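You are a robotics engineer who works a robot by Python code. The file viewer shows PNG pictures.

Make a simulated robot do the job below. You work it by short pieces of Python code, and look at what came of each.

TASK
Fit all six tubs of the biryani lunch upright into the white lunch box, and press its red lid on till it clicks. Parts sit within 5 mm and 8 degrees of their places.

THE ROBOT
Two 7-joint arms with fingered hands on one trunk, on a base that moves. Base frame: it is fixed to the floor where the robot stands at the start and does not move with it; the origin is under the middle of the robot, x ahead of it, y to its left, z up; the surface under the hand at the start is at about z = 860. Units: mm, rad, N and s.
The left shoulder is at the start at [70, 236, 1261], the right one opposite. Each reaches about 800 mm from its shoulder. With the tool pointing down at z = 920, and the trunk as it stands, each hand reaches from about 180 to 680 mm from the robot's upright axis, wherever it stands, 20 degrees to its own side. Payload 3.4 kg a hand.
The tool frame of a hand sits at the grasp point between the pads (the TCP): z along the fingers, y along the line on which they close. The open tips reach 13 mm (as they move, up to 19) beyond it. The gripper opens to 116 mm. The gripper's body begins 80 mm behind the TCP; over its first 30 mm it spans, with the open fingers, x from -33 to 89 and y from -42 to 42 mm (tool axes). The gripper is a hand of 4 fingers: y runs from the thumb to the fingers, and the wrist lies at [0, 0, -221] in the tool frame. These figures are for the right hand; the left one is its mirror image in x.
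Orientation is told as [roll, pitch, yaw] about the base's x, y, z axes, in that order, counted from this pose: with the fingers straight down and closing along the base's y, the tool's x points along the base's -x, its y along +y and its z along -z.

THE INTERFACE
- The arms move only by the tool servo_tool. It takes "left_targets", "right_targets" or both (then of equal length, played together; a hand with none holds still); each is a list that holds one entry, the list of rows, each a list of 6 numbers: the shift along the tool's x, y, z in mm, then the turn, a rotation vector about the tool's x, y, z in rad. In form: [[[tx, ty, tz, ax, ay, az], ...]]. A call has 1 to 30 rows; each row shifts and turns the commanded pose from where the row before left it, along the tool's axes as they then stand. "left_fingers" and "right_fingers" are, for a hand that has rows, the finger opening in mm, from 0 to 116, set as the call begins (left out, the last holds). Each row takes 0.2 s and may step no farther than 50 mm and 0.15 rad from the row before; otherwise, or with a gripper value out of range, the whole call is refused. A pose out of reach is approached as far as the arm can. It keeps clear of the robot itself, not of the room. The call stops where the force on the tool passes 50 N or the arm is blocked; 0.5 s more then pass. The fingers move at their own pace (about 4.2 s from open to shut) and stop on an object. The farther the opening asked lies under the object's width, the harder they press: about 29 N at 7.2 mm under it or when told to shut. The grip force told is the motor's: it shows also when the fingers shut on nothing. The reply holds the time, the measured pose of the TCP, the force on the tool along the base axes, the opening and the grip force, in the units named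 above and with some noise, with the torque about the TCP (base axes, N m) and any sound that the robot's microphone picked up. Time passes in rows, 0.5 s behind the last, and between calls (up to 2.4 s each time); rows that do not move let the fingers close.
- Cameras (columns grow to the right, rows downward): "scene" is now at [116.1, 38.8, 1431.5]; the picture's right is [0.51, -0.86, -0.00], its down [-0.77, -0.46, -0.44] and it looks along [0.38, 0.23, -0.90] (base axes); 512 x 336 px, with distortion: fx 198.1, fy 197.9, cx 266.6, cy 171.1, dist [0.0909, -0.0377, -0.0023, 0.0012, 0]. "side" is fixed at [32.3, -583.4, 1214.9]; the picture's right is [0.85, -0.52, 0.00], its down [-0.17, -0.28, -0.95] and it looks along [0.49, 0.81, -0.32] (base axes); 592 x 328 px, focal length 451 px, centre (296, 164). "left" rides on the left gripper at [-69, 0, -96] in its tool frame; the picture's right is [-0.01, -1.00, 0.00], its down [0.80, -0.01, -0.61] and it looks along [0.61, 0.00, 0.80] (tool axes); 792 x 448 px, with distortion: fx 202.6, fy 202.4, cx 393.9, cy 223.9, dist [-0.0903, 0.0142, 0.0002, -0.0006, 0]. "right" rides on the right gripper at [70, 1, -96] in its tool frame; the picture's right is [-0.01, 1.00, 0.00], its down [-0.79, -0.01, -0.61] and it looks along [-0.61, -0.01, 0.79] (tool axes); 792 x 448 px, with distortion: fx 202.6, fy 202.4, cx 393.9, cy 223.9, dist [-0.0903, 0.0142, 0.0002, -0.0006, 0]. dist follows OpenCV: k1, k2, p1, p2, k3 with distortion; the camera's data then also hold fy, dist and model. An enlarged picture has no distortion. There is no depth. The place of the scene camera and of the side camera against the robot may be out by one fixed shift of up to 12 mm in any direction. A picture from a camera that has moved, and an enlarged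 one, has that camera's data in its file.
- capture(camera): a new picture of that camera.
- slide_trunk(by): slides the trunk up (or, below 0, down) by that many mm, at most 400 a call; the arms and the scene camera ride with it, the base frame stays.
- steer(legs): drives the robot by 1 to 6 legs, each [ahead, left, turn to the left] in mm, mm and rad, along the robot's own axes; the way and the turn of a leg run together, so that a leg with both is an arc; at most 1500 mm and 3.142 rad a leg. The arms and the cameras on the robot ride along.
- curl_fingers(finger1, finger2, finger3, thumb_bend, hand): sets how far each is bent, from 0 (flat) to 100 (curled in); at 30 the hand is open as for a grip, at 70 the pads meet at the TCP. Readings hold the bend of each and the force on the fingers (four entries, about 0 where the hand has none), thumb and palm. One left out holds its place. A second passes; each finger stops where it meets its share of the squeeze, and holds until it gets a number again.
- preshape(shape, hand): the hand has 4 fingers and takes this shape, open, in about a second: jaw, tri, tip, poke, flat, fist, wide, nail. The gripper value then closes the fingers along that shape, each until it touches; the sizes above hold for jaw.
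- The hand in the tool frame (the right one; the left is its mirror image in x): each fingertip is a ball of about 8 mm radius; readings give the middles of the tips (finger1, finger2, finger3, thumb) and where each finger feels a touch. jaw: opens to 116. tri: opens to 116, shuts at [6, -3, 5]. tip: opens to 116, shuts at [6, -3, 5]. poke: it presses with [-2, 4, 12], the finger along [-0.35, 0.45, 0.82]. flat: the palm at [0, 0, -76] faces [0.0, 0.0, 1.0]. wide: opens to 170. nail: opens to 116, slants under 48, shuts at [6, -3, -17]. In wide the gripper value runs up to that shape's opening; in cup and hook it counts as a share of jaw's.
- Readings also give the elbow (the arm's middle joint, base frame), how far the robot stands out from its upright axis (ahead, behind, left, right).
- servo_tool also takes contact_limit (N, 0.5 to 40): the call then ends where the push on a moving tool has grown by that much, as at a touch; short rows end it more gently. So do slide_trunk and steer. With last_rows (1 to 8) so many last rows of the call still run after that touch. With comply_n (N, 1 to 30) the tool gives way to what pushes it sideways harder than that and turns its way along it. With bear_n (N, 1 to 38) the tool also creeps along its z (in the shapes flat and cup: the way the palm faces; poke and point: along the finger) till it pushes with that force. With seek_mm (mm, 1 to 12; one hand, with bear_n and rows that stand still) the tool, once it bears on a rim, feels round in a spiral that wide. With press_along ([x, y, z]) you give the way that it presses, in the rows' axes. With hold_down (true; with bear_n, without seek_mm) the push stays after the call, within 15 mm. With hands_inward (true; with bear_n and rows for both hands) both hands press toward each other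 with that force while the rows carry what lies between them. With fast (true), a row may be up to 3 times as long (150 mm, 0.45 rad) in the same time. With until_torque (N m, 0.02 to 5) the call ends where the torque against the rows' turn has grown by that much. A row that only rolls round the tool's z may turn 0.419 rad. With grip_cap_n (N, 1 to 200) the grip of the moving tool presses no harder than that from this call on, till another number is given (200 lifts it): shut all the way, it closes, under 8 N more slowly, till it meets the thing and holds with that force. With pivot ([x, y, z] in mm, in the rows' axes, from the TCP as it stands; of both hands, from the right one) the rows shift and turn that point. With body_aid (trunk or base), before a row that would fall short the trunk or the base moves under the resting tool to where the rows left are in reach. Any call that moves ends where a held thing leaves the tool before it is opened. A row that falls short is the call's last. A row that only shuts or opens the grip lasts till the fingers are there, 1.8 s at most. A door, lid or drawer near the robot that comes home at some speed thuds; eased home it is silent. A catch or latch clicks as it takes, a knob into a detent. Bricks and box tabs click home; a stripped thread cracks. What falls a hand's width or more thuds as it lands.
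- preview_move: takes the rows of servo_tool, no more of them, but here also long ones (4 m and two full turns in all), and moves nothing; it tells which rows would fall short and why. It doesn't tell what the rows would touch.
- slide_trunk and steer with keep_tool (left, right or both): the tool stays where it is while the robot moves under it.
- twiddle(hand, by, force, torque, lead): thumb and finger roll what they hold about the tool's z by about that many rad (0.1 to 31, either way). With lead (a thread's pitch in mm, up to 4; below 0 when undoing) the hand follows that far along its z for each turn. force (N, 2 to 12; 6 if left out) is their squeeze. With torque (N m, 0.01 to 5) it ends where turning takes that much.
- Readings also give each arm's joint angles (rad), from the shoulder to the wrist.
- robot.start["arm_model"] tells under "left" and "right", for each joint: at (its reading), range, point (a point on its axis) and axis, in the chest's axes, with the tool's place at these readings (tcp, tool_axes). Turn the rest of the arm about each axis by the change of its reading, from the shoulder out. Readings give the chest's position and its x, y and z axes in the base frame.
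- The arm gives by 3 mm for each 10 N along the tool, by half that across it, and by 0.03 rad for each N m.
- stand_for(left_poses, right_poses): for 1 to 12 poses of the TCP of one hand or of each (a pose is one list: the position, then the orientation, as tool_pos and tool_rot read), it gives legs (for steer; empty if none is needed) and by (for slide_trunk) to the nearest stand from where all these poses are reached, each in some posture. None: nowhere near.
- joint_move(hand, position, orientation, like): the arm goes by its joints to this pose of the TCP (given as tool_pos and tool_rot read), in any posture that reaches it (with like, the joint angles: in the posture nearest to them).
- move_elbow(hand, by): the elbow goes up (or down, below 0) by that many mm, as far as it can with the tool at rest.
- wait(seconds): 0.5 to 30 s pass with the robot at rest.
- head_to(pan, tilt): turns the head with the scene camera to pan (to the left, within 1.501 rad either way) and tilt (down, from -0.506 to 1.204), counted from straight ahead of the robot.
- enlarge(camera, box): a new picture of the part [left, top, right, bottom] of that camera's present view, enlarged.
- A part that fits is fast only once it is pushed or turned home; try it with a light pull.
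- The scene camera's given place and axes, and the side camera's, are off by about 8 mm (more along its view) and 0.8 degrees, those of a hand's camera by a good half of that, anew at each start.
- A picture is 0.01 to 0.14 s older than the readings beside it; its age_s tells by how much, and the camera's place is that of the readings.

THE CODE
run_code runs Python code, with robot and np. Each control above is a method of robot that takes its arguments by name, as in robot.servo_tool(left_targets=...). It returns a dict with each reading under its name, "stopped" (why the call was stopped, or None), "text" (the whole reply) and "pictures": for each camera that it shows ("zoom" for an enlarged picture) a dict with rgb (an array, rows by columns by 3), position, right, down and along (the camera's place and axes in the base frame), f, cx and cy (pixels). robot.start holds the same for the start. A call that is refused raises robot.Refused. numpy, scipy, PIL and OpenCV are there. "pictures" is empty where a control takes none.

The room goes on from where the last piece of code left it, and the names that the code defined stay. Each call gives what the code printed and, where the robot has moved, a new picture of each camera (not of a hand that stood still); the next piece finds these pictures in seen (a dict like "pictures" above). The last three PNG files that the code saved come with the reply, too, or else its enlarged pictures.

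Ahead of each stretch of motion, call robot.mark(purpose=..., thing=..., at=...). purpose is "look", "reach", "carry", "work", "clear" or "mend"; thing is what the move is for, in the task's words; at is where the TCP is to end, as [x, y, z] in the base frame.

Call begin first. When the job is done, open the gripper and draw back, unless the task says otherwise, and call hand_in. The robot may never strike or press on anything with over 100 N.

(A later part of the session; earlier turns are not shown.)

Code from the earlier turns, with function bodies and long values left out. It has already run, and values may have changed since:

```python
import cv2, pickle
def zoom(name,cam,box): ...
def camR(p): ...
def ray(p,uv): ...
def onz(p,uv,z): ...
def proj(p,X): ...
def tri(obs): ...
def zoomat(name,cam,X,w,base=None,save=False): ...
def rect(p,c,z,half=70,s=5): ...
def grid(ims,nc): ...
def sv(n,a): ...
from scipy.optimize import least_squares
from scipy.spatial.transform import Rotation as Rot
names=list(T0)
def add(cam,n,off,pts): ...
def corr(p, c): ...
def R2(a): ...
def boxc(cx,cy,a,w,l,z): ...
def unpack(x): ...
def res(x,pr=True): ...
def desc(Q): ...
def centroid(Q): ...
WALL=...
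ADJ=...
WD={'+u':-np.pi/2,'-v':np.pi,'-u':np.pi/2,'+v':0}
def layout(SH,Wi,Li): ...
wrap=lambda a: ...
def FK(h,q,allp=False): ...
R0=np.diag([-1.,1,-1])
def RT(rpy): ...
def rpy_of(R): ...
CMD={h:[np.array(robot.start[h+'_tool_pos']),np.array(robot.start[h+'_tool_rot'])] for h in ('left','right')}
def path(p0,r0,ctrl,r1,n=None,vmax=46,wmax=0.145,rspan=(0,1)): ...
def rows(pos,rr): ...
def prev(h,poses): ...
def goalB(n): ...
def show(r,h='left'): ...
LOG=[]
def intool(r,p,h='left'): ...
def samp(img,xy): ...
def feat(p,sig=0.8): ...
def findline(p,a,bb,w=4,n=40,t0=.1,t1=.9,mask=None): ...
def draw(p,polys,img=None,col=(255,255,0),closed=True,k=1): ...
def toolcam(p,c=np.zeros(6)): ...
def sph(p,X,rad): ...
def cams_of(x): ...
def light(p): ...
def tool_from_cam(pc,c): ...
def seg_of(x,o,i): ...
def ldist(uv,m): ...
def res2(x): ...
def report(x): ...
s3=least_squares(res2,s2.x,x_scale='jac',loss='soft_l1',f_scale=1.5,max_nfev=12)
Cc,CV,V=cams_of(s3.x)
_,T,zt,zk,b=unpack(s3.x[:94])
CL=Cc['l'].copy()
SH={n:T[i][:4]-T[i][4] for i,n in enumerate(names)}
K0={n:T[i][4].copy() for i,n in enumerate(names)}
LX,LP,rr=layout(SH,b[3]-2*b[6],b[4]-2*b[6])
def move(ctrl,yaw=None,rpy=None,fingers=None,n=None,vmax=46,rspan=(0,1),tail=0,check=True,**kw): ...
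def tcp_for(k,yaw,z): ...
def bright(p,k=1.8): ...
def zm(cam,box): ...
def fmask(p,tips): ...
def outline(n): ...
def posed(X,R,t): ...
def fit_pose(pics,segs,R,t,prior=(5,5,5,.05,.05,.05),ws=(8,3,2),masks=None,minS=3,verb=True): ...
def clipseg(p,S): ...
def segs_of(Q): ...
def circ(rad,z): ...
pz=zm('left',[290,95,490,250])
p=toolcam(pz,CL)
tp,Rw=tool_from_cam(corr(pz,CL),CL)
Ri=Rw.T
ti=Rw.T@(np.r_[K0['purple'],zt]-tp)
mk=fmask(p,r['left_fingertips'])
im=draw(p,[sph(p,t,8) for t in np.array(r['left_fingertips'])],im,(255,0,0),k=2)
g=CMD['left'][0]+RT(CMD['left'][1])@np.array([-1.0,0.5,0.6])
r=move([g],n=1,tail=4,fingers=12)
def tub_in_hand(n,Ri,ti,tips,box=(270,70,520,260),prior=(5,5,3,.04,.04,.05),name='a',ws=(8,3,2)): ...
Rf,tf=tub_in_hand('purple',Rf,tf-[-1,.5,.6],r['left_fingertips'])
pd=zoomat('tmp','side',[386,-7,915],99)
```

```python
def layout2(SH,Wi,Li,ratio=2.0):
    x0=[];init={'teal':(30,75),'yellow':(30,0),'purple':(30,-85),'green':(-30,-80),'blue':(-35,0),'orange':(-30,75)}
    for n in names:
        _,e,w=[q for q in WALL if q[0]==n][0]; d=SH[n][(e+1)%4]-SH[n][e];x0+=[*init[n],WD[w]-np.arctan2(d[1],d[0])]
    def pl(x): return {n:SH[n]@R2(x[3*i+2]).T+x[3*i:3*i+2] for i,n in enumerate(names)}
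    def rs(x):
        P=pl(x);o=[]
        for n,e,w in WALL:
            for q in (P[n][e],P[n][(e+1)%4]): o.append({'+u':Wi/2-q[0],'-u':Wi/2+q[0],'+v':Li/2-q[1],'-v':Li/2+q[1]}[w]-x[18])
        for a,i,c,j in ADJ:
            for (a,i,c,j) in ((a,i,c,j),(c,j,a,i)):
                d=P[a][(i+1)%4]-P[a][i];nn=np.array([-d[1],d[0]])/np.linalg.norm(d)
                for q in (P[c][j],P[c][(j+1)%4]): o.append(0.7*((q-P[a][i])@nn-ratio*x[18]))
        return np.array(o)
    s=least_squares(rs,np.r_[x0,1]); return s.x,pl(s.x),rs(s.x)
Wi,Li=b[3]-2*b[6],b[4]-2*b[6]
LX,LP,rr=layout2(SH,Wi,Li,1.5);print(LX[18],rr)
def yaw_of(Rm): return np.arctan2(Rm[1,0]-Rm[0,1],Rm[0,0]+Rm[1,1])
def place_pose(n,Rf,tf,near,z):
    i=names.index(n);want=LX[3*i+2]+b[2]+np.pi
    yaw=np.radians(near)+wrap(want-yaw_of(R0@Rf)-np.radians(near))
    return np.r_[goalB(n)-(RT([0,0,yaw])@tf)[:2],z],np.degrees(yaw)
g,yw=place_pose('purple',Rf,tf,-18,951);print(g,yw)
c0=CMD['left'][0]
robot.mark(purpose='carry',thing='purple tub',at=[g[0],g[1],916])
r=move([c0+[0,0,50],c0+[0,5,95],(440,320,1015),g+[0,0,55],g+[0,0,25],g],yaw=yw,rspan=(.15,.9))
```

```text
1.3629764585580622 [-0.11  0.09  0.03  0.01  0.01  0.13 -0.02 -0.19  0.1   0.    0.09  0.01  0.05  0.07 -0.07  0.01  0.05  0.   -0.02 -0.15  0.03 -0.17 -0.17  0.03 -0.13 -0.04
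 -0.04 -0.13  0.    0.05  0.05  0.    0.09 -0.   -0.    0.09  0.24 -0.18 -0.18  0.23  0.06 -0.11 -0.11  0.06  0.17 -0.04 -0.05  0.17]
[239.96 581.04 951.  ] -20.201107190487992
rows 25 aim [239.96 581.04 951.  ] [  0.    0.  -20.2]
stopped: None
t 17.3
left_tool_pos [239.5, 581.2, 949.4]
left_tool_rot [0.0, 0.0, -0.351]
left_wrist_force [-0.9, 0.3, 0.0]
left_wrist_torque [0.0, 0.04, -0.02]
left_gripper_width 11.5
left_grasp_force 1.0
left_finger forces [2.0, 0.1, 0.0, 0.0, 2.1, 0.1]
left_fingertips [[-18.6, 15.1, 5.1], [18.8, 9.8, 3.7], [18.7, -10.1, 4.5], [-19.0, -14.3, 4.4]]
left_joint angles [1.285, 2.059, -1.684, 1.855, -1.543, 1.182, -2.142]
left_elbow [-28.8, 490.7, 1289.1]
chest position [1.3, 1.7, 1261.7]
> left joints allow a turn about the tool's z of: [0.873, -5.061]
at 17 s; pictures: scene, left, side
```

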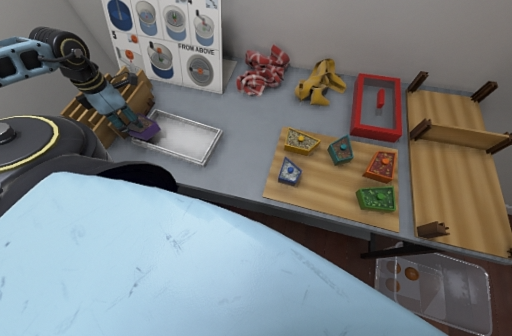

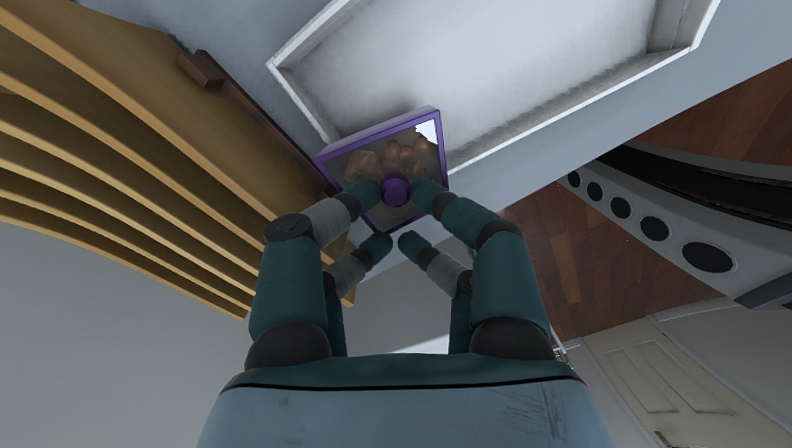

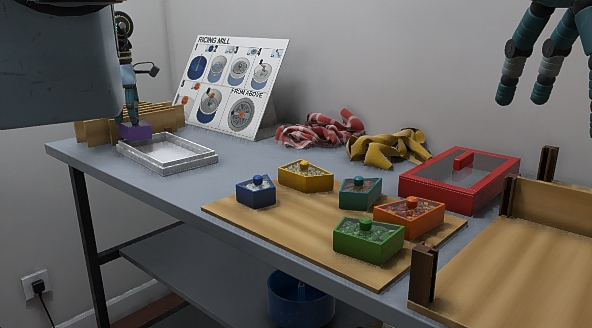

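```python
print(robot.capture(camera='left')['text'])
Rf,tf=tub_in_hand('purple',Rf,tf,r['left_fingertips'])
TH=36.
def prism(n): Q=outline(n);return np.r_[Q,Q-[0,0,TH]]
def hullmask(p,X,m=None,grow=5):
    mm=np.zeros(p['rgb'].shape[:2],np.uint8)
    X=np.array([a+(c-a)*u for a in X for c in X for u in (0,.25,.5)]);X=X[(X-p['position'])@p['along']>12]
    if len(X)>2:
        cv2.fillConvexPoly(mm,cv2.convexHull(np.int32(np.clip(proj(p,X),-2e4,2e4))),1)
        if grow>0: mm=cv2.dilate(mm,np.ones((2*grow+1,)*2,np.uint8))
    return (mm>0) if m is None else (m|(mm>0))
BOo=boxc(0,0,0,b[3],b[4],0);BOi=boxc(0,0,0,Wi,Li,0)
def Rz(a): return Rot.from_rotvec([0,0,a]).as_matrix()
raw=[zm('left',bx_) for bx_ in ([230,0,420,160],[430,60,640,190],[560,0,740,110])]
pics=[toolcam(p,CL) for p in raw];tp,Rw=tool_from_cam(corr(raw[0],CL),CL)
mks=[hullmask(p,posed(prism('purple'),Rf,tf),fmask(p,r['left_fingertips'])) for p in pics]
Rb0,tb0=Rw.T@Rz(b[2]),Rw.T@(np.r_[b[:2],b[5]]-tp)
sv('b',grid([draw(p,[posed(X,Rb0,tb0) for X in (BOo,BOi)],col=(255,0,0)) for p in pics],2))
pd=zoomat('tmp','side',[260,570,905],99);pd=corr(pd,Cc['d']);sv('c',draw(bright(pd,1.5),[posed(posed(X,Rf,tf),Rw,tp) for X in (outline('purple'),outline('purple')-[0,0,TH])],k=2))
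```

```text
taken
edges [(0, 0, 48, [-0.0, 0.2]), (0, 1, 66, [0.0, -0.3]), (0, 2, 44, [0.3, -0.0]), (0, 3, 25, [-0.1, 0.0])]
tool by camera [237.73 581.43 950.24] [ -0.07   0.03 -20.08] 
tub in tool [-19.32   0.45  15.07] world [256.01 575.21 935.16] [ -1.38   0.85 -57.53]
at 17 s; pictures: a.png, b.png, c.png
```

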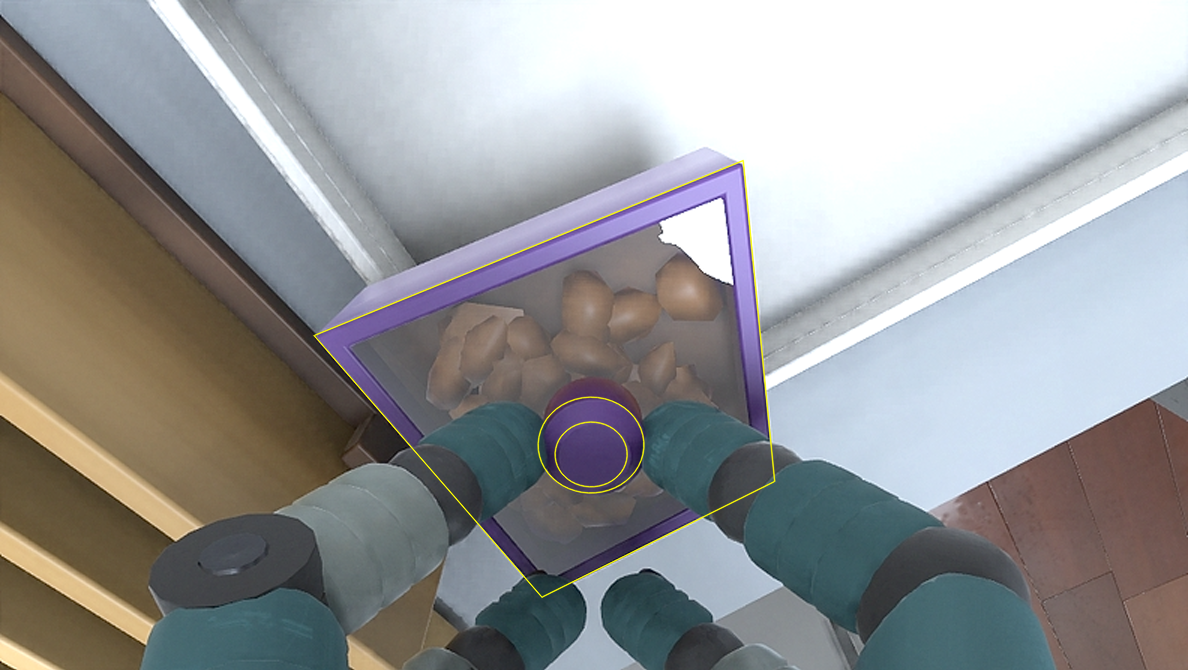

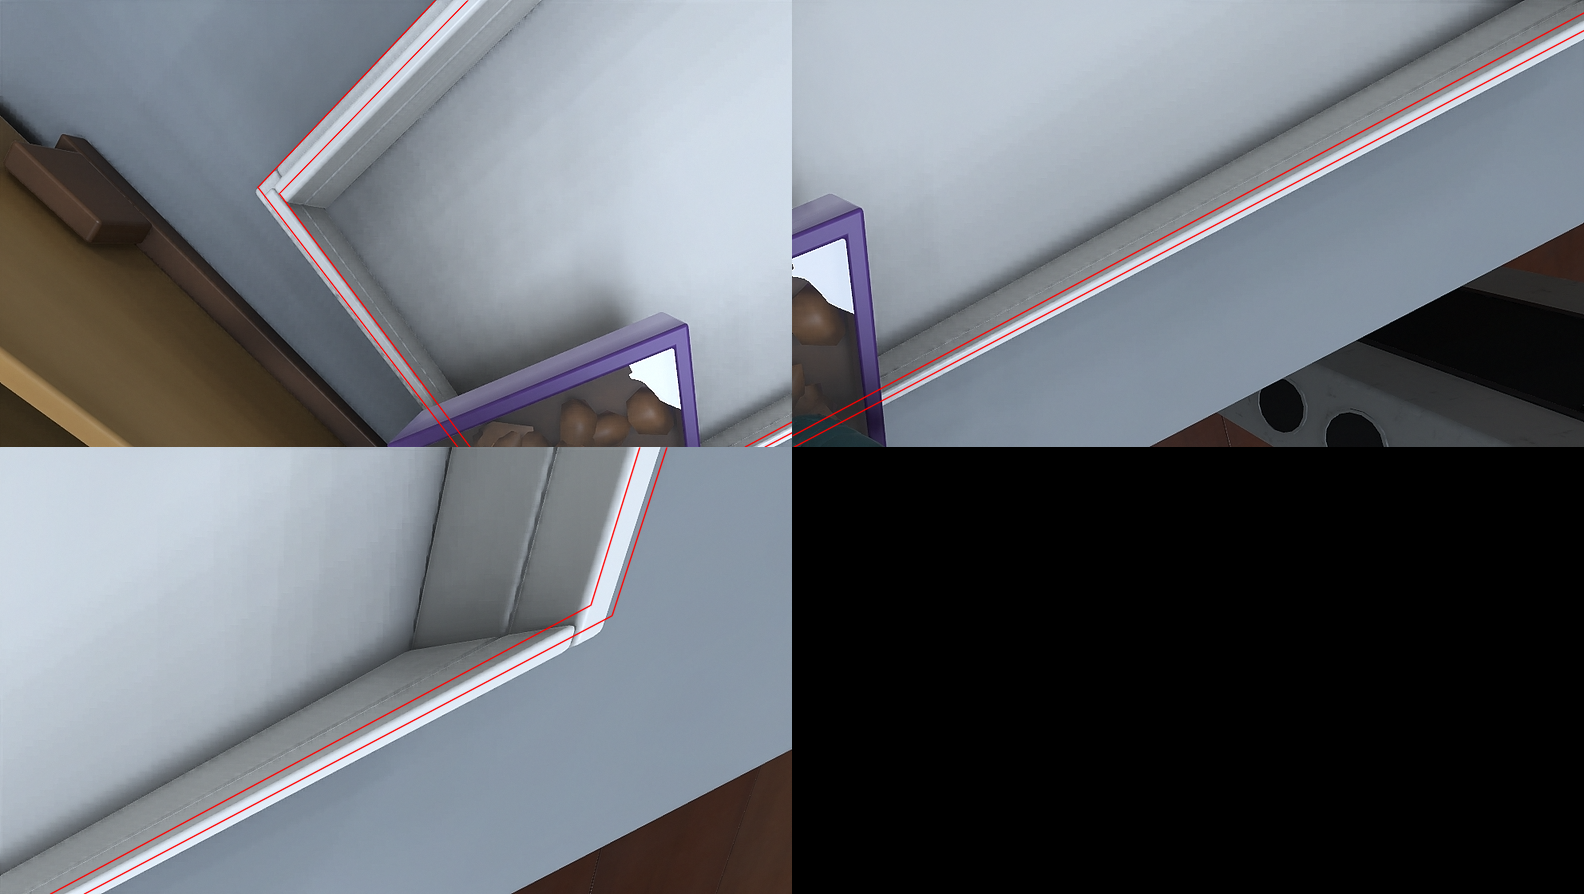

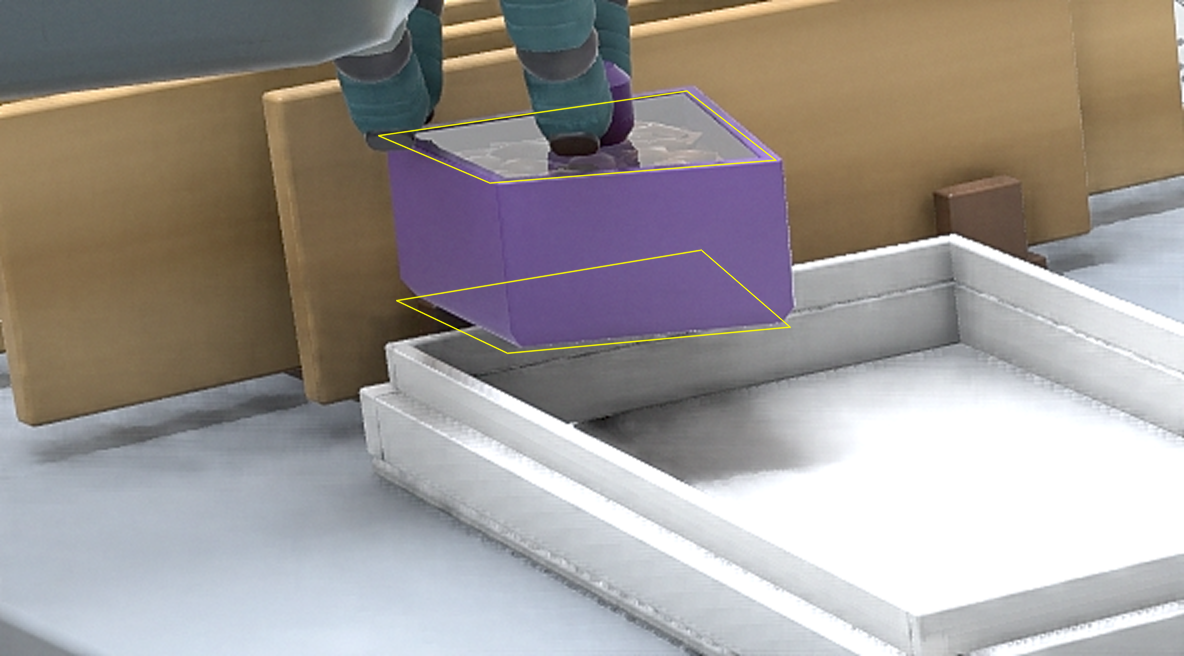

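```python
def knob_uv(p,R,t,mask,w=6):
    P=[];N=[]
    for rad,z in ((6,15),(9,12)):
        uv=proj(p,posed(circ(rad,z),R,t));d=np.gradient(uv,axis=0);nn=np.c_[-d[:,1],d[:,0]];nn/=np.linalg.norm(nn,axis=1)[:,None];P.append(uv);N.append(nn)
    P=np.concatenate(P);N=np.concatenate(N);o=np.arange(-w,w+.01,.33);G=np.stack(np.meshgrid(o,o),-1).reshape(-1,1,2)
    g=np.linalg.norm(samp(feat(p),P+G+.6*N)-samp(feat(p),P+G-.6*N),axis=2);S=np.sqrt(g).mean(1)
    return proj(p,posed(np.array([[0,0,13.5]]),R,t))[0]+G[S.argmax(),0]
def fit_pose(pics,segs,R,t,prior=(5,5,5,.05,.05,.05),ws=(8,3,2),masks=None,minS=3,verb=True,knob=False,x0=None):
    x=np.zeros(6) if x0 is None else np.array(x0,float)
    def cur(x): return Rot.from_rotvec(x[3:]).as_matrix()@R,t+x[:3]
    for it,w in enumerate(ws):
        M=[]
        for k,p in enumerate(pics):
            for j,s in enumerate(segs):
                S_=clipseg(p,posed(s,*cur(x)))
                if S_ is None: continue
                uv=proj(p,S_);f=findline(p,uv[0],uv[1],w=w,n=70,t0=.04,t1=.96,mask=None if masks is None else masks[k])
                if f and f[1]>minS:
                    Rc,tc=cur(x);M.append((k,j,(S_-tc)@Rc,f[0],f[1]))
        ku=knob_uv(pics[0],*cur(x),None) if knob and it>0 else None
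        def rs(x):
            o=[ldist(proj(pics[k],posed(s,*cur(x))),m)/.7 for k,j,s,m,_ in M]+[x/np.array(prior)]
            if ku is not None: o.append((proj(pics[0],posed(np.array([[0,0,13.5]]),*cur(x)))[0]-ku)/.6)
            return np.concatenate(o)
        so=least_squares(rs,x,loss='soft_l1',f_scale=1.5,x_scale=[1,1,1,.02,.02,.02]);x=so.x
    if verb: print('edges',[(k,j,round(float(q)),*np.round(so.fun[2*i:2*i+2]*.7,1).tolist()) for i,(k,j,_,_,q) in enumerate(M)],so.fun[-2:]*.6 if knob else '')
    return cur(x)
def tub_in_hand(n,Ri,ti,tips,box=(270,70,520,260),prior=(5,5,3,.03,.03,.05),name='a',ws=(8,3,2)):
    pz=zm('left',box);p=toolcam(pz,CL);mk=fmask(p,tips)
    Rf,tf=fit_pose([p],segs_of(outline(n)),Ri,ti,prior=prior,masks=[mk],ws=ws,knob=True)
    tp,Rw=tool_from_cam(corr(pz,CL),CL)
    print('tool by camera',tp,np.degrees(rpy_of(Rw)),'\ntub in tool',tf,'world',tp+Rw@tf,np.degrees(Rot.from_matrix(Rw@Rf).as_euler('xyz')))
    if name:
        im=draw(bright(p,1.3),[posed(X,Rf,tf) for X in (outline(n),circ(6,15),circ(9,12))],k=1.3);sv(name,im)
    return Rf,tf
def box_coarse(pics,mks,Rb,tb,span=5):
    u=np.linspace(.03,.97,60)[:,None];loops=[]
    for d in (0,-2.9,2.9):
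        Q=boxc(0,0,0,(b[3]+Wi)/2+2*d,(b[4]+Li)/2+2*d,0);loops.append(np.concatenate([s[0]+u*(s[1]-s[0]) for s in segs_of(Q)]))
    best=None
    for dx in np.arange(-span,span+.1,.5):
        for dy in np.arange(-span,span+.1,.5):
            sc=0
            for p,m in zip(pics,mks):
                X=[posed(L,Rb,tb+[dx,dy,0]) for L in loops];uv=[proj(p,x) for x in X];H,W=m.shape
                ok=(X[0]-p['position'])@p['along']>15
                for q in uv: ok&=(q[:,0]>0)&(q[:,0]<W-1)&(q[:,1]>0)&(q[:,1]<H-1)
                iv=[np.round(q[ok]).astype(int) for q in uv];k=~m[iv[0][:,1],iv[0][:,0]]
                v=[feat(p)[q[k,1],q[k,0]].min(1) for q in iv];sc+=np.clip(np.minimum(v[0]-v[1],v[0]-v[2]),0,25).sum()
            if best is None or sc>best[0]: best=(sc,dx,dy)
    return best[1:]
def box_in_hand(raw,tips,occl,r,name='b',occl_box=(),span=5):
    pics=[toolcam(p,CL) for p in raw];tp,Rw=tool_from_cam(corr(raw[0],CL),CL)
    Rw=Rot.from_matrix([Rw,RT(r['left_tool_rot'])]).mean().as_matrix();tp=(tp+r['left_tool_pos'])/2
    Rb0,tb0=Rw.T@Rz(b[2]),Rw.T@(np.r_[b[:2],b[5]]-tp);mks=[]
    for p in pics:
        m=fmask(p,tips)
        for X in list(occl)+[posed(X,Rb0,tb0) for X in occl_box]: m=hullmask(p,X,m)
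        mks.append(m)
    d=box_coarse(pics,mks,Rb0,tb0,span);print('coarse',d)
    Rb,tb=fit_pose(pics,segs_of(BOo)+segs_of(BOi),Rb0,tb0,prior=(5,5,1.5,.002,.002,.02),ws=(4,3,2),masks=mks,x0=[*d,0,0,0,0],minS=4)
    print('box world',tp+Rw@tb,np.degrees(Rot.from_matrix(Rw@Rb).as_euler('xyz')))
    if name: sv(name,grid([draw(p,[posed(X,Rb,tb) for X in (BOo,BOi)],col=(255,0,0)) for p in pics],2))
    return Rb,tb
def target(n):
    i=names.index(n);return -LX[3*i:3*i+2],LX[3*i+2]+np.pi
def rel(n,Rf,tf,Rb,tb):
    Rr=Rb.T@Rf;tr=Rb.T@(tf-tb);k,a=target(n)
    bot=posed(np.array([[0,0,-TH]]),Rr,tr)[0]
    print(n,'in box: top err',tr[:2]-k,'bottom err',bot[:2]-k,'yaw err',np.degrees(wrap(yaw_of(Rr)-a)).round(2),'top over rim',tr[2].round(2))
    return Rr,tr
Rf,tf=tub_in_hand('purple',Rf,tf,r['left_fingertips'])
Rb,tb=box_in_hand(raw,r['left_fingertips'],[posed(prism('purple'),Rf,tf)],r)
Rr,tr=rel('purple',Rf,tf,Rb,tb)
```

```text
edges [(0, 0, 47, 0.6, 0.5), (0, 1, 64, -0.1, -0.3), (0, 2, 43, 0.4, 0.4), (0, 3, 25, -0.9, -0.3)] [-0.7  -1.25]
tool by camera [237.73 581.43 950.24] [ -0.07   0.03 -20.08] 
tub in tool [-19.26   0.26  15.15] world [255.9  575.05 935.08] [ -0.63   1.33 -57.56]
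coarse (np.float64(0.5), np.float64(0.5))
edges [(1, 2, 46, -0.2, -0.3), (1, 6, 24, 0.3, 0.3), (2, 1, 40, 1.5, 1.3), (2, 2, 45, -0.5, -0.5), (2, 5, 11, -1.4, -1.4), (2, 6, 23, 0.6, 0.3)] 
box world [303.17 495.19 889.2 ] [ 0.04 -0.01 10.62]
purple in box: top err [-0.29  0.66] bottom err [-0.96  1.27] yaw err 1.1 top over rim 45.42
at 17 s; pictures: a.png, b.png
```

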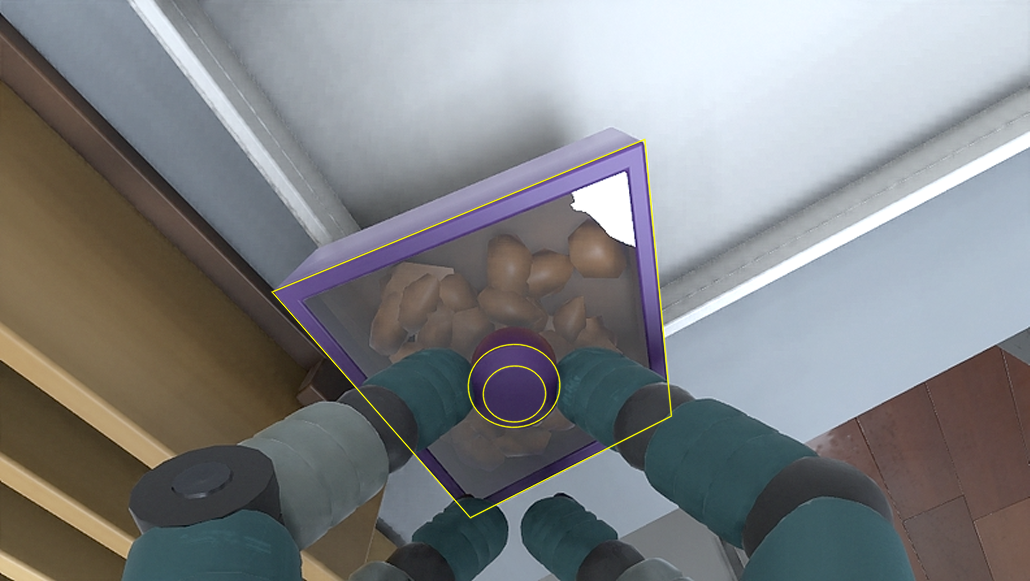

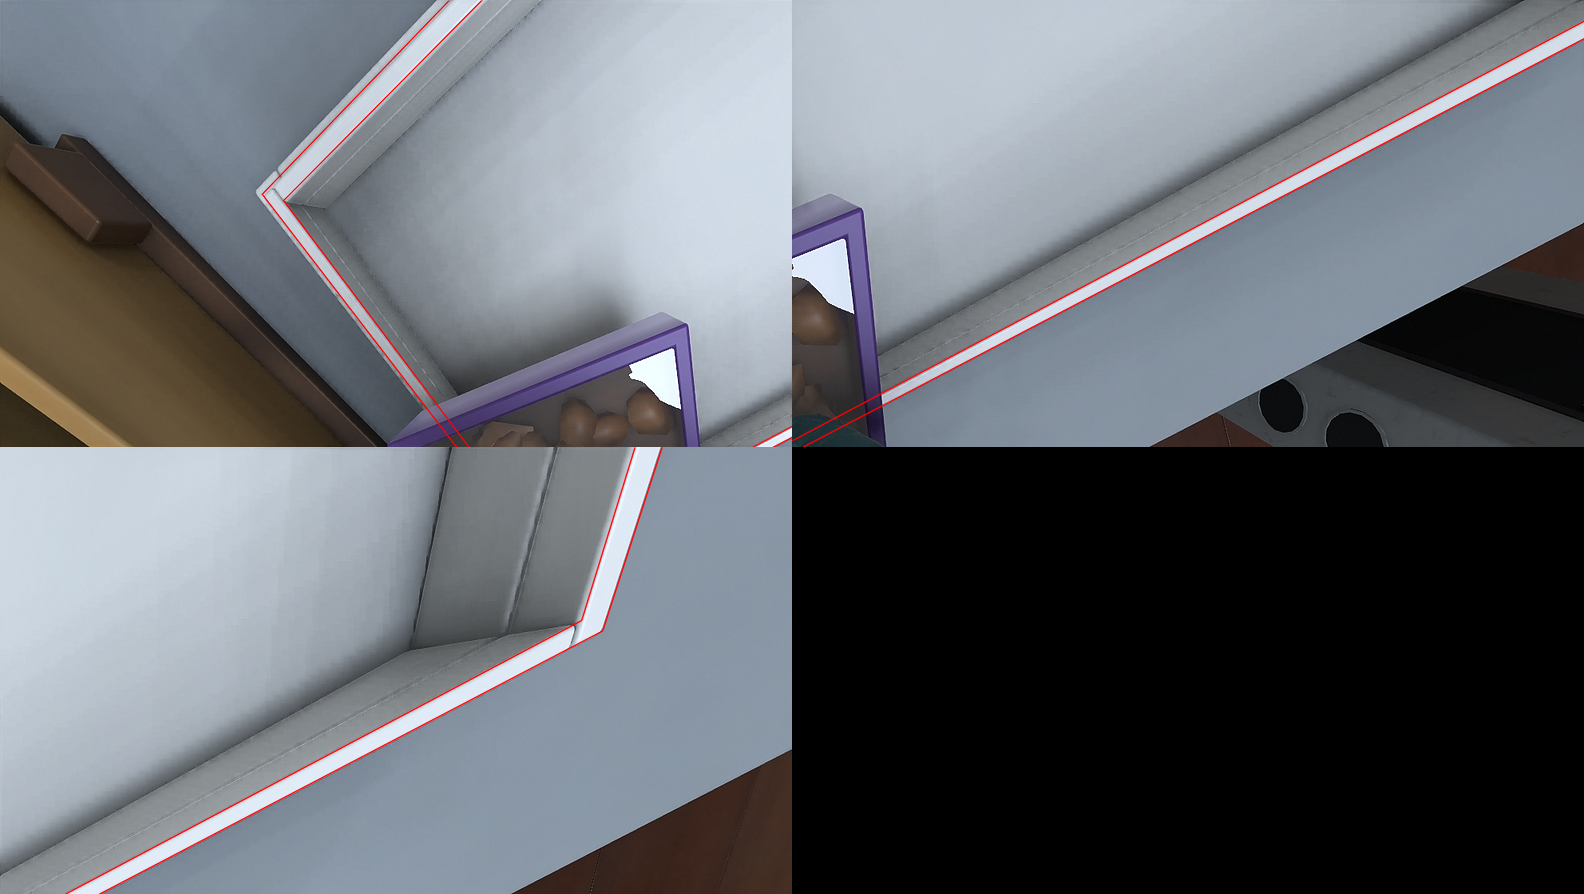

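```python
def findline(p,a,bb,w=4,n=40,t0=.1,t1=.9,mask=None,sign=0):
    a=np.array(a);bb=np.array(bb);d=bb-a;L=np.linalg.norm(d);nn=np.array([-d[1],d[0]])/L;H,W=p['rgb'].shape[:2]
    t=np.linspace(t0,t1,n);c=a+t[:,None]*d;ok=(c[:,0]>w+2)&(c[:,0]<W-w-3)&(c[:,1]>w+2)&(c[:,1]<H-w-3)
    if mask is not None: ok[ok]=~mask[c[ok,1].astype(int),c[ok,0].astype(int)]
    if ok.sum()<8 or ok.sum()/n*L<25: return None
    c=c[ok];t=t[ok];s=np.arange(-w-1,w+1.01,.25)
    v=samp(feat(p),c[:,None]+s[None,:,None]*nn);dv=v[:,4:]-v[:,:-4];s=s[2:-2]
    g=np.linalg.norm(dv,axis=2) if sign==0 else np.clip(sign*dv.sum(2)/3**.5,0,None)
    tt=(t-t[0])/(t[-1]-t[0]);o=np.arange(-w,w+.01,.25);D=o[:,None,None]*(1-tt)+o[None,:,None]*tt
    idx=np.clip(np.round((D-s[0])*4).astype(int),0,len(s)-1);S=np.sqrt(g[np.arange(len(t)),idx]).mean(2)
    i,j=np.unravel_index(S.argmax(),S.shape)
    if min(i,j)==0 or max(i,j)==len(o)-1: return None
    return np.array([c[0]+o[i]*nn,c[-1]+o[j]*nn]),S.max()**2
def box_edges(pics,mks,Rb,tb,w,dims):
    M=[];sg=segs_of(boxc(0,0,0,dims[0],dims[1],0))+segs_of(boxc(0,0,0,dims[0]-2*dims[2],dims[1]-2*dims[2],0))
    for k,p in enumerate(pics):
        for j,s in enumerate(sg):
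            S_=clipseg(p,posed(s,Rb,tb))
            if S_ is None: continue
            uv=proj(p,S_);f=findline(p,uv[0],uv[1],w=w,n=80,t0=.03,t1=.97,mask=mks[k],sign=1 if j<4 else -1)
            if f and f[1]>3.5: M.append((k,j,f[0],f[1]))
    return M
def box_fit(pics,mks,Rb0,tb0,x0,sdim=(.01,.01,.01),sz=1.0,ws=(7,3),verb=True):
    x=np.r_[x0,0,0,0];D0=np.array([b[3],b[4],b[6]])
    cur=lambda x:(Rot.from_rotvec(x[3:6]).as_matrix()@Rb0,tb0+x[:3])
    for w in ws:
        M=box_edges(pics,mks,*cur(x),w,D0+x[6:])
        def rs(x):
            D=D0+x[6:];sg=segs_of(boxc(0,0,0,D[0],D[1],0))+segs_of(boxc(0,0,0,D[0]-2*D[2],D[1]-2*D[2],0));o=[]
            for k,j,m,q in M:
                p=pics[k];S_=posed(sg[j],*cur(x))-p['position'];nn=camR(p)@np.cross(S_[0],S_[1]);nn/=np.linalg.norm(nn)
                ry=np.c_[(m[:,0]-p['cx'])/p['f'],(m[:,1]-p['cy'])/p['f'],[1,1]];ry/=np.linalg.norm(ry,axis=1)[:,None]
                o+=list(ry@nn*180/.2)
            return np.r_[o,x/np.array([5,5,sz,.002,.002,.02,*sdim])]
        so=least_squares(rs,x,loss='soft_l1',x_scale=[1,1,1,.01,.01,.01,1,1,1]);x=so.x
    if verb: print('edges mm',[(k,j,round(float(q)),*np.round(so.fun[2*i:2*i+2]*.2,2).tolist()) for i,(k,j,_,q) in enumerate(M)]);print('box x',x[:3],np.degrees(x[3:6]),D0+x[6:])
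    return (*cur(x),D0+x[6:])
tp,Rw=tool_from_cam(corr(raw[0],CL),CL);Rw=Rot.from_matrix([Rw,RT(r['left_tool_rot'])]).mean().as_matrix();tp=(tp+r['left_tool_pos'])/2
Rb0,tb0=Rw.T@Rz(b[2]),Rw.T@(np.r_[b[:2],b[5]]-tp)
for sd_ in ((1,1,.5),(.01,.01,.5)):
    Rb,tb,D=box_fit(pics,mks,Rb0,tb0,[.5,.7,0,0,0,0],sdim=sd_);Rr,tr=rel('purple',Rf,tf,Rb,tb)
sv('b',grid([draw(p,[posed(X,Rb,tb) for X in (BOo,BOi)],col=(255,0,0)) for p in pics],2))
sv('c',grid([zm('left',[215,30,347,105])['rgb'],zm('left',[270,90,402,165])['rgb']],2))
```

```text
edges mm [(0, 0, 38, 0.02, -0.05), (0, 3, 35, -0.26, -0.32), (0, 7, 25, 0.31, 0.31), (1, 2, 46, 0.13, 0.19), (1, 6, 24, -0.09, -0.2), (2, 1, 40, -0.03, -0.03), (2, 2, 45, 0.09, 0.06), (2, 5, 14, 0.04, 0.05), (2, 6, 24, -0.08, -0.14)]
box x [ 0.61  0.79 -0.07] [-0.03  0.    0.08] [133.64 246.     4.07]
purple in box: top err [-0.88 -0.22] bottom err [-1.54  0.4 ] yaw err 1.08 top over rim 44.81
edges mm [(0, 0, 38, 0.02, -0.38), (0, 3, 35, -0.1, -0.34), (0, 7, 25, 0.41, 0.25), (1, 2, 46, 0.12, -0.0), (1, 6, 24, -0.08, -0.44), (2, 1, 40, 0.03, -0.02), (2, 2, 45, 0.12, 0.08), (2, 5, 14, 0.11, 0.07), (2, 6, 23, -0.03, -0.22)]
box x [ 0.66  0.33 -0.44] [-0.28  0.04  0.31] [132.53 246.4    4.08]
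purple in box: top err [-0.88  0.2 ] bottom err [-1.61  0.68] yaw err 1.31 top over rim 44.13
at 17 s; pictures: b.png, c.png
```

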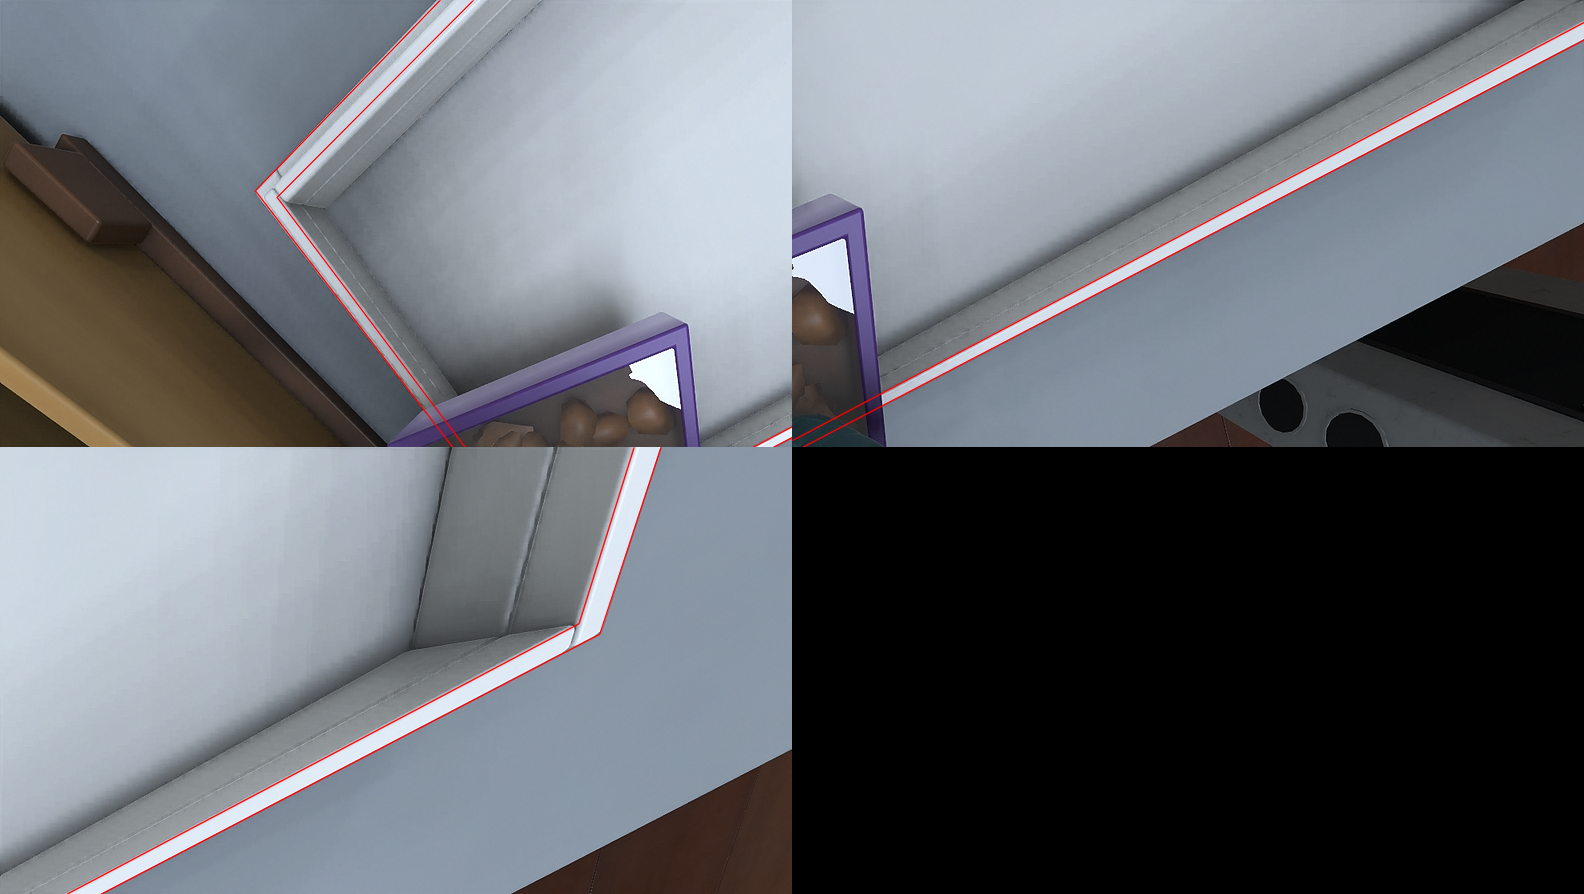

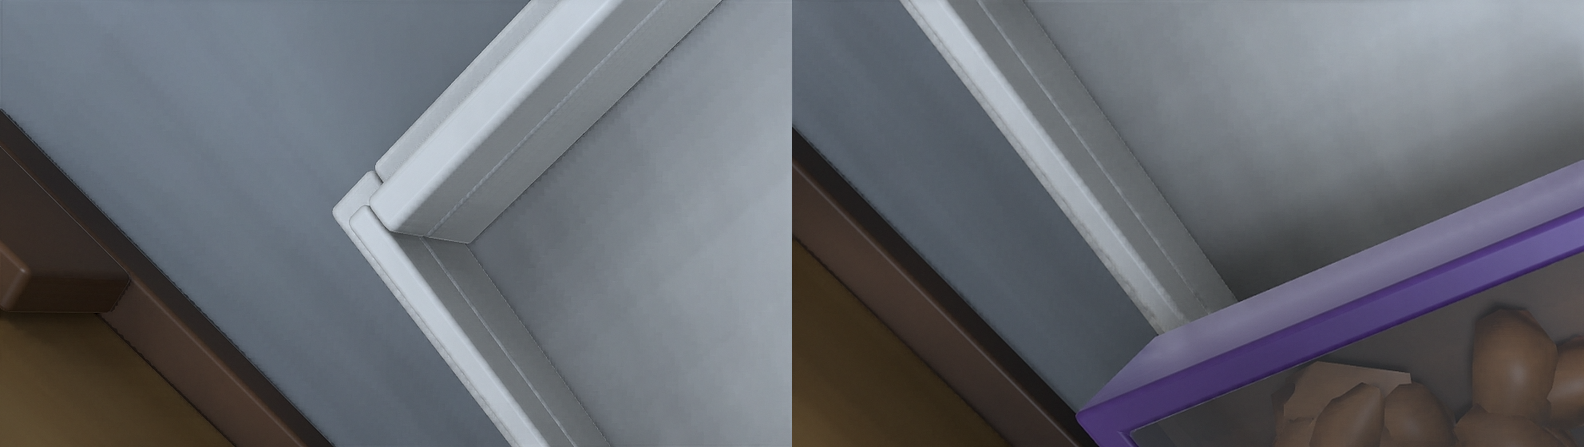

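```python
BD=np.array([125.2,238.8,4.0,24.,9.0,10.])   # inner width, inner length, rim, depth, step width, step depth
def box_loops(D): return [boxc(0,0,0,D[0]+2*D[2]-.4,D[1]+2*D[2]-.4,-.2),boxc(0,0,0,D[0]+.3,D[1]+.3,-.3),boxc(0,0,0,D[0],D[1],-D[3]),boxc(0,0,0,D[0]+2*D[4],D[1]+2*D[4],-D[5])]
NW=np.array([[1,0],[0,-1],[-1,0],[0,1]])
def box_edges(pics,mks,Rb,tb,w,D,floor=True):
    M=[];sg=sum([segs_of(L) for L in box_loops(D)],[])
    for k,p in enumerate(pics):
        c=Rb.T@(p['position']-tb)
        for j,s in enumerate(sg):
            sl=(D[(j%4)%2]/2-NW[j%4]@c[:2])/c[2];kind=j//4
            if (kind==0 and sl<.55) or (kind==1 and -.03<sl<.08) or (kind==2 and (sl<.15 or not floor)) or (kind==3 and not(-.04<sl<.42)): continue
            S_=clipseg(p,posed(s,Rb,tb))
            if S_ is None: continue
            uv=proj(p,S_);f=findline(p,uv[0],uv[1],w=w,n=80,t0=.03,t1=.97,mask=mks[k],sign=(1,-1,0,1)[kind])
            if f and f[1]>3.5: M.append((k,j,f[0],f[1]))
    return M
def box_fit(pics,mks,Rb0,tb0,x0,sdim=(.01,)*6,sz=1.0,ws=(7,4,3),verb=True):
    x=np.r_[x0,np.zeros(6)]
    cur=lambda x:(Rot.from_rotvec(x[3:6]).as_matrix()@Rb0,tb0+x[:3])
    for it,w in enumerate(ws):
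        M=box_edges(pics,mks,*cur(x),w,BD+x[6:],floor=it>0)
        def rs(x):
            sg=sum([segs_of(L) for L in box_loops(BD+x[6:])],[]);o=[]
            for k,j,m,q in M:
                p=pics[k];S_=posed(sg[j],*cur(x))-p['position'];nn=camR(p)@np.cross(S_[0],S_[1]);nn/=np.linalg.norm(nn)
                ry=np.c_[(m[:,0]-p['cx'])/p['f'],(m[:,1]-p['cy'])/p['f'],[1,1]];ry/=np.linalg.norm(ry,axis=1)[:,None]
                o+=list(ry@nn*180/.2)
            return np.r_[o,x/np.array([5,5,sz,.002,.002,.02,*sdim])]
        so=least_squares(rs,x,loss='soft_l1',x_scale=[1,1,1,.01,.01,.01]+[1]*6);x=so.x
    if verb: print('edges mm',[(k,j,round(float(q)),*np.round(so.fun[2*i:2*i+2]*.2,2).tolist()) for i,(k,j,_,q) in enumerate(M)]);print('box x',x[:3],np.degrees(x[3:6]),BD+x[6:])
    return (*cur(x),BD+x[6:])
for sd_ in ((.01,)*6,(1,1,.3,1,.6,1)):
    Rb,tb,D=box_fit(pics,mks,Rb0,tb0,[1,.5,0,0,0,0],sdim=sd_);Rr,tr=rel('purple',Rf,tf,Rb,tb)
    for z_ in (0,-TH): print('  wall gaps',(posed(outline('purple')+[0,0,z_],Rr,tr)[:,0]+D[0]/2)[[1,2]],(D[1]/2-posed(outline('purple')+[0,0,z_],Rr,tr)[:,1])[[2,3]])
sv('b',grid([draw(p,[posed(X,Rb,tb) for X in box_loops(D)],col=(255,0,0)) for p in pics],2))
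```

```text
edges mm [(0, 4, 20, -0.01, 0.07), (0, 7, 25, -0.16, -0.06), (0, 8, 10, -0.16, -0.05), (0, 10, 8, 0.01, 0.1), (0, 12, 38, 0.12, 0.15), (0, 15, 35, 0.09, 0.07), (1, 6, 24, 0.0, 0.01), (1, 10, 15, 0.0, 0.08), (2, 1, 40, -0.15, -0.15), (2, 5, 14, 0.06, 0.07), (2, 6, 23, 0.0, -0.04), (2, 9, 30, -0.0, 0.02), (2, 10, 20, -0.03, 0.01)]
box x [ 1.05 -0.06  0.92] [ 0.09 -0.05 -0.01] [125.2 238.8   4.   24.    9.   10. ]
purple in box: top err [0.05 0.22] bottom err [-0.6   0.93] yaw err 0.99 top over rim 45.98
  wall gaps [1.78 0.94] [1.46 0.09]
  wall gaps [1.12 0.29] [ 0.75 -0.61]
edges mm [(0, 4, 20, 0.07, 0.04), (0, 7, 25, -0.25, -0.08), (0, 8, 10, -0.15, -0.13), (0, 10, 8, -0.04, 0.04), (0, 11, 4, 0.74, 0.57), (0, 12, 38, 0.06, 0.07), (0, 15, 35, -0.06, -0.05), (1, 6, 24, 0.03, 0.01), (1, 10, 15, -0.02, 0.02), (2, 1, 40, -0.05, -0.05), (2, 5, 14, 0.11, 0.11), (2, 6, 23, 0.06, -0.02), (2, 9, 30, -0.04, -0.04), (2, 10, 20, -0.02, -0.03)]
box x [ 1.03 -0.14  0.62] [ 0.02 -0.04  0.05] [124.87 238.6    4.11  24.12   8.86   9.93]
purple in box: top err [0.01 0.32] bottom err [-0.66  0.99] yaw err 1.05 top over rim 45.59
  wall gaps [1.59 0.7 ] [ 1.3  -0.14]
  wall gaps [0.92 0.03] [ 0.63 -0.81]
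at 17 s; pictures: b.png
```

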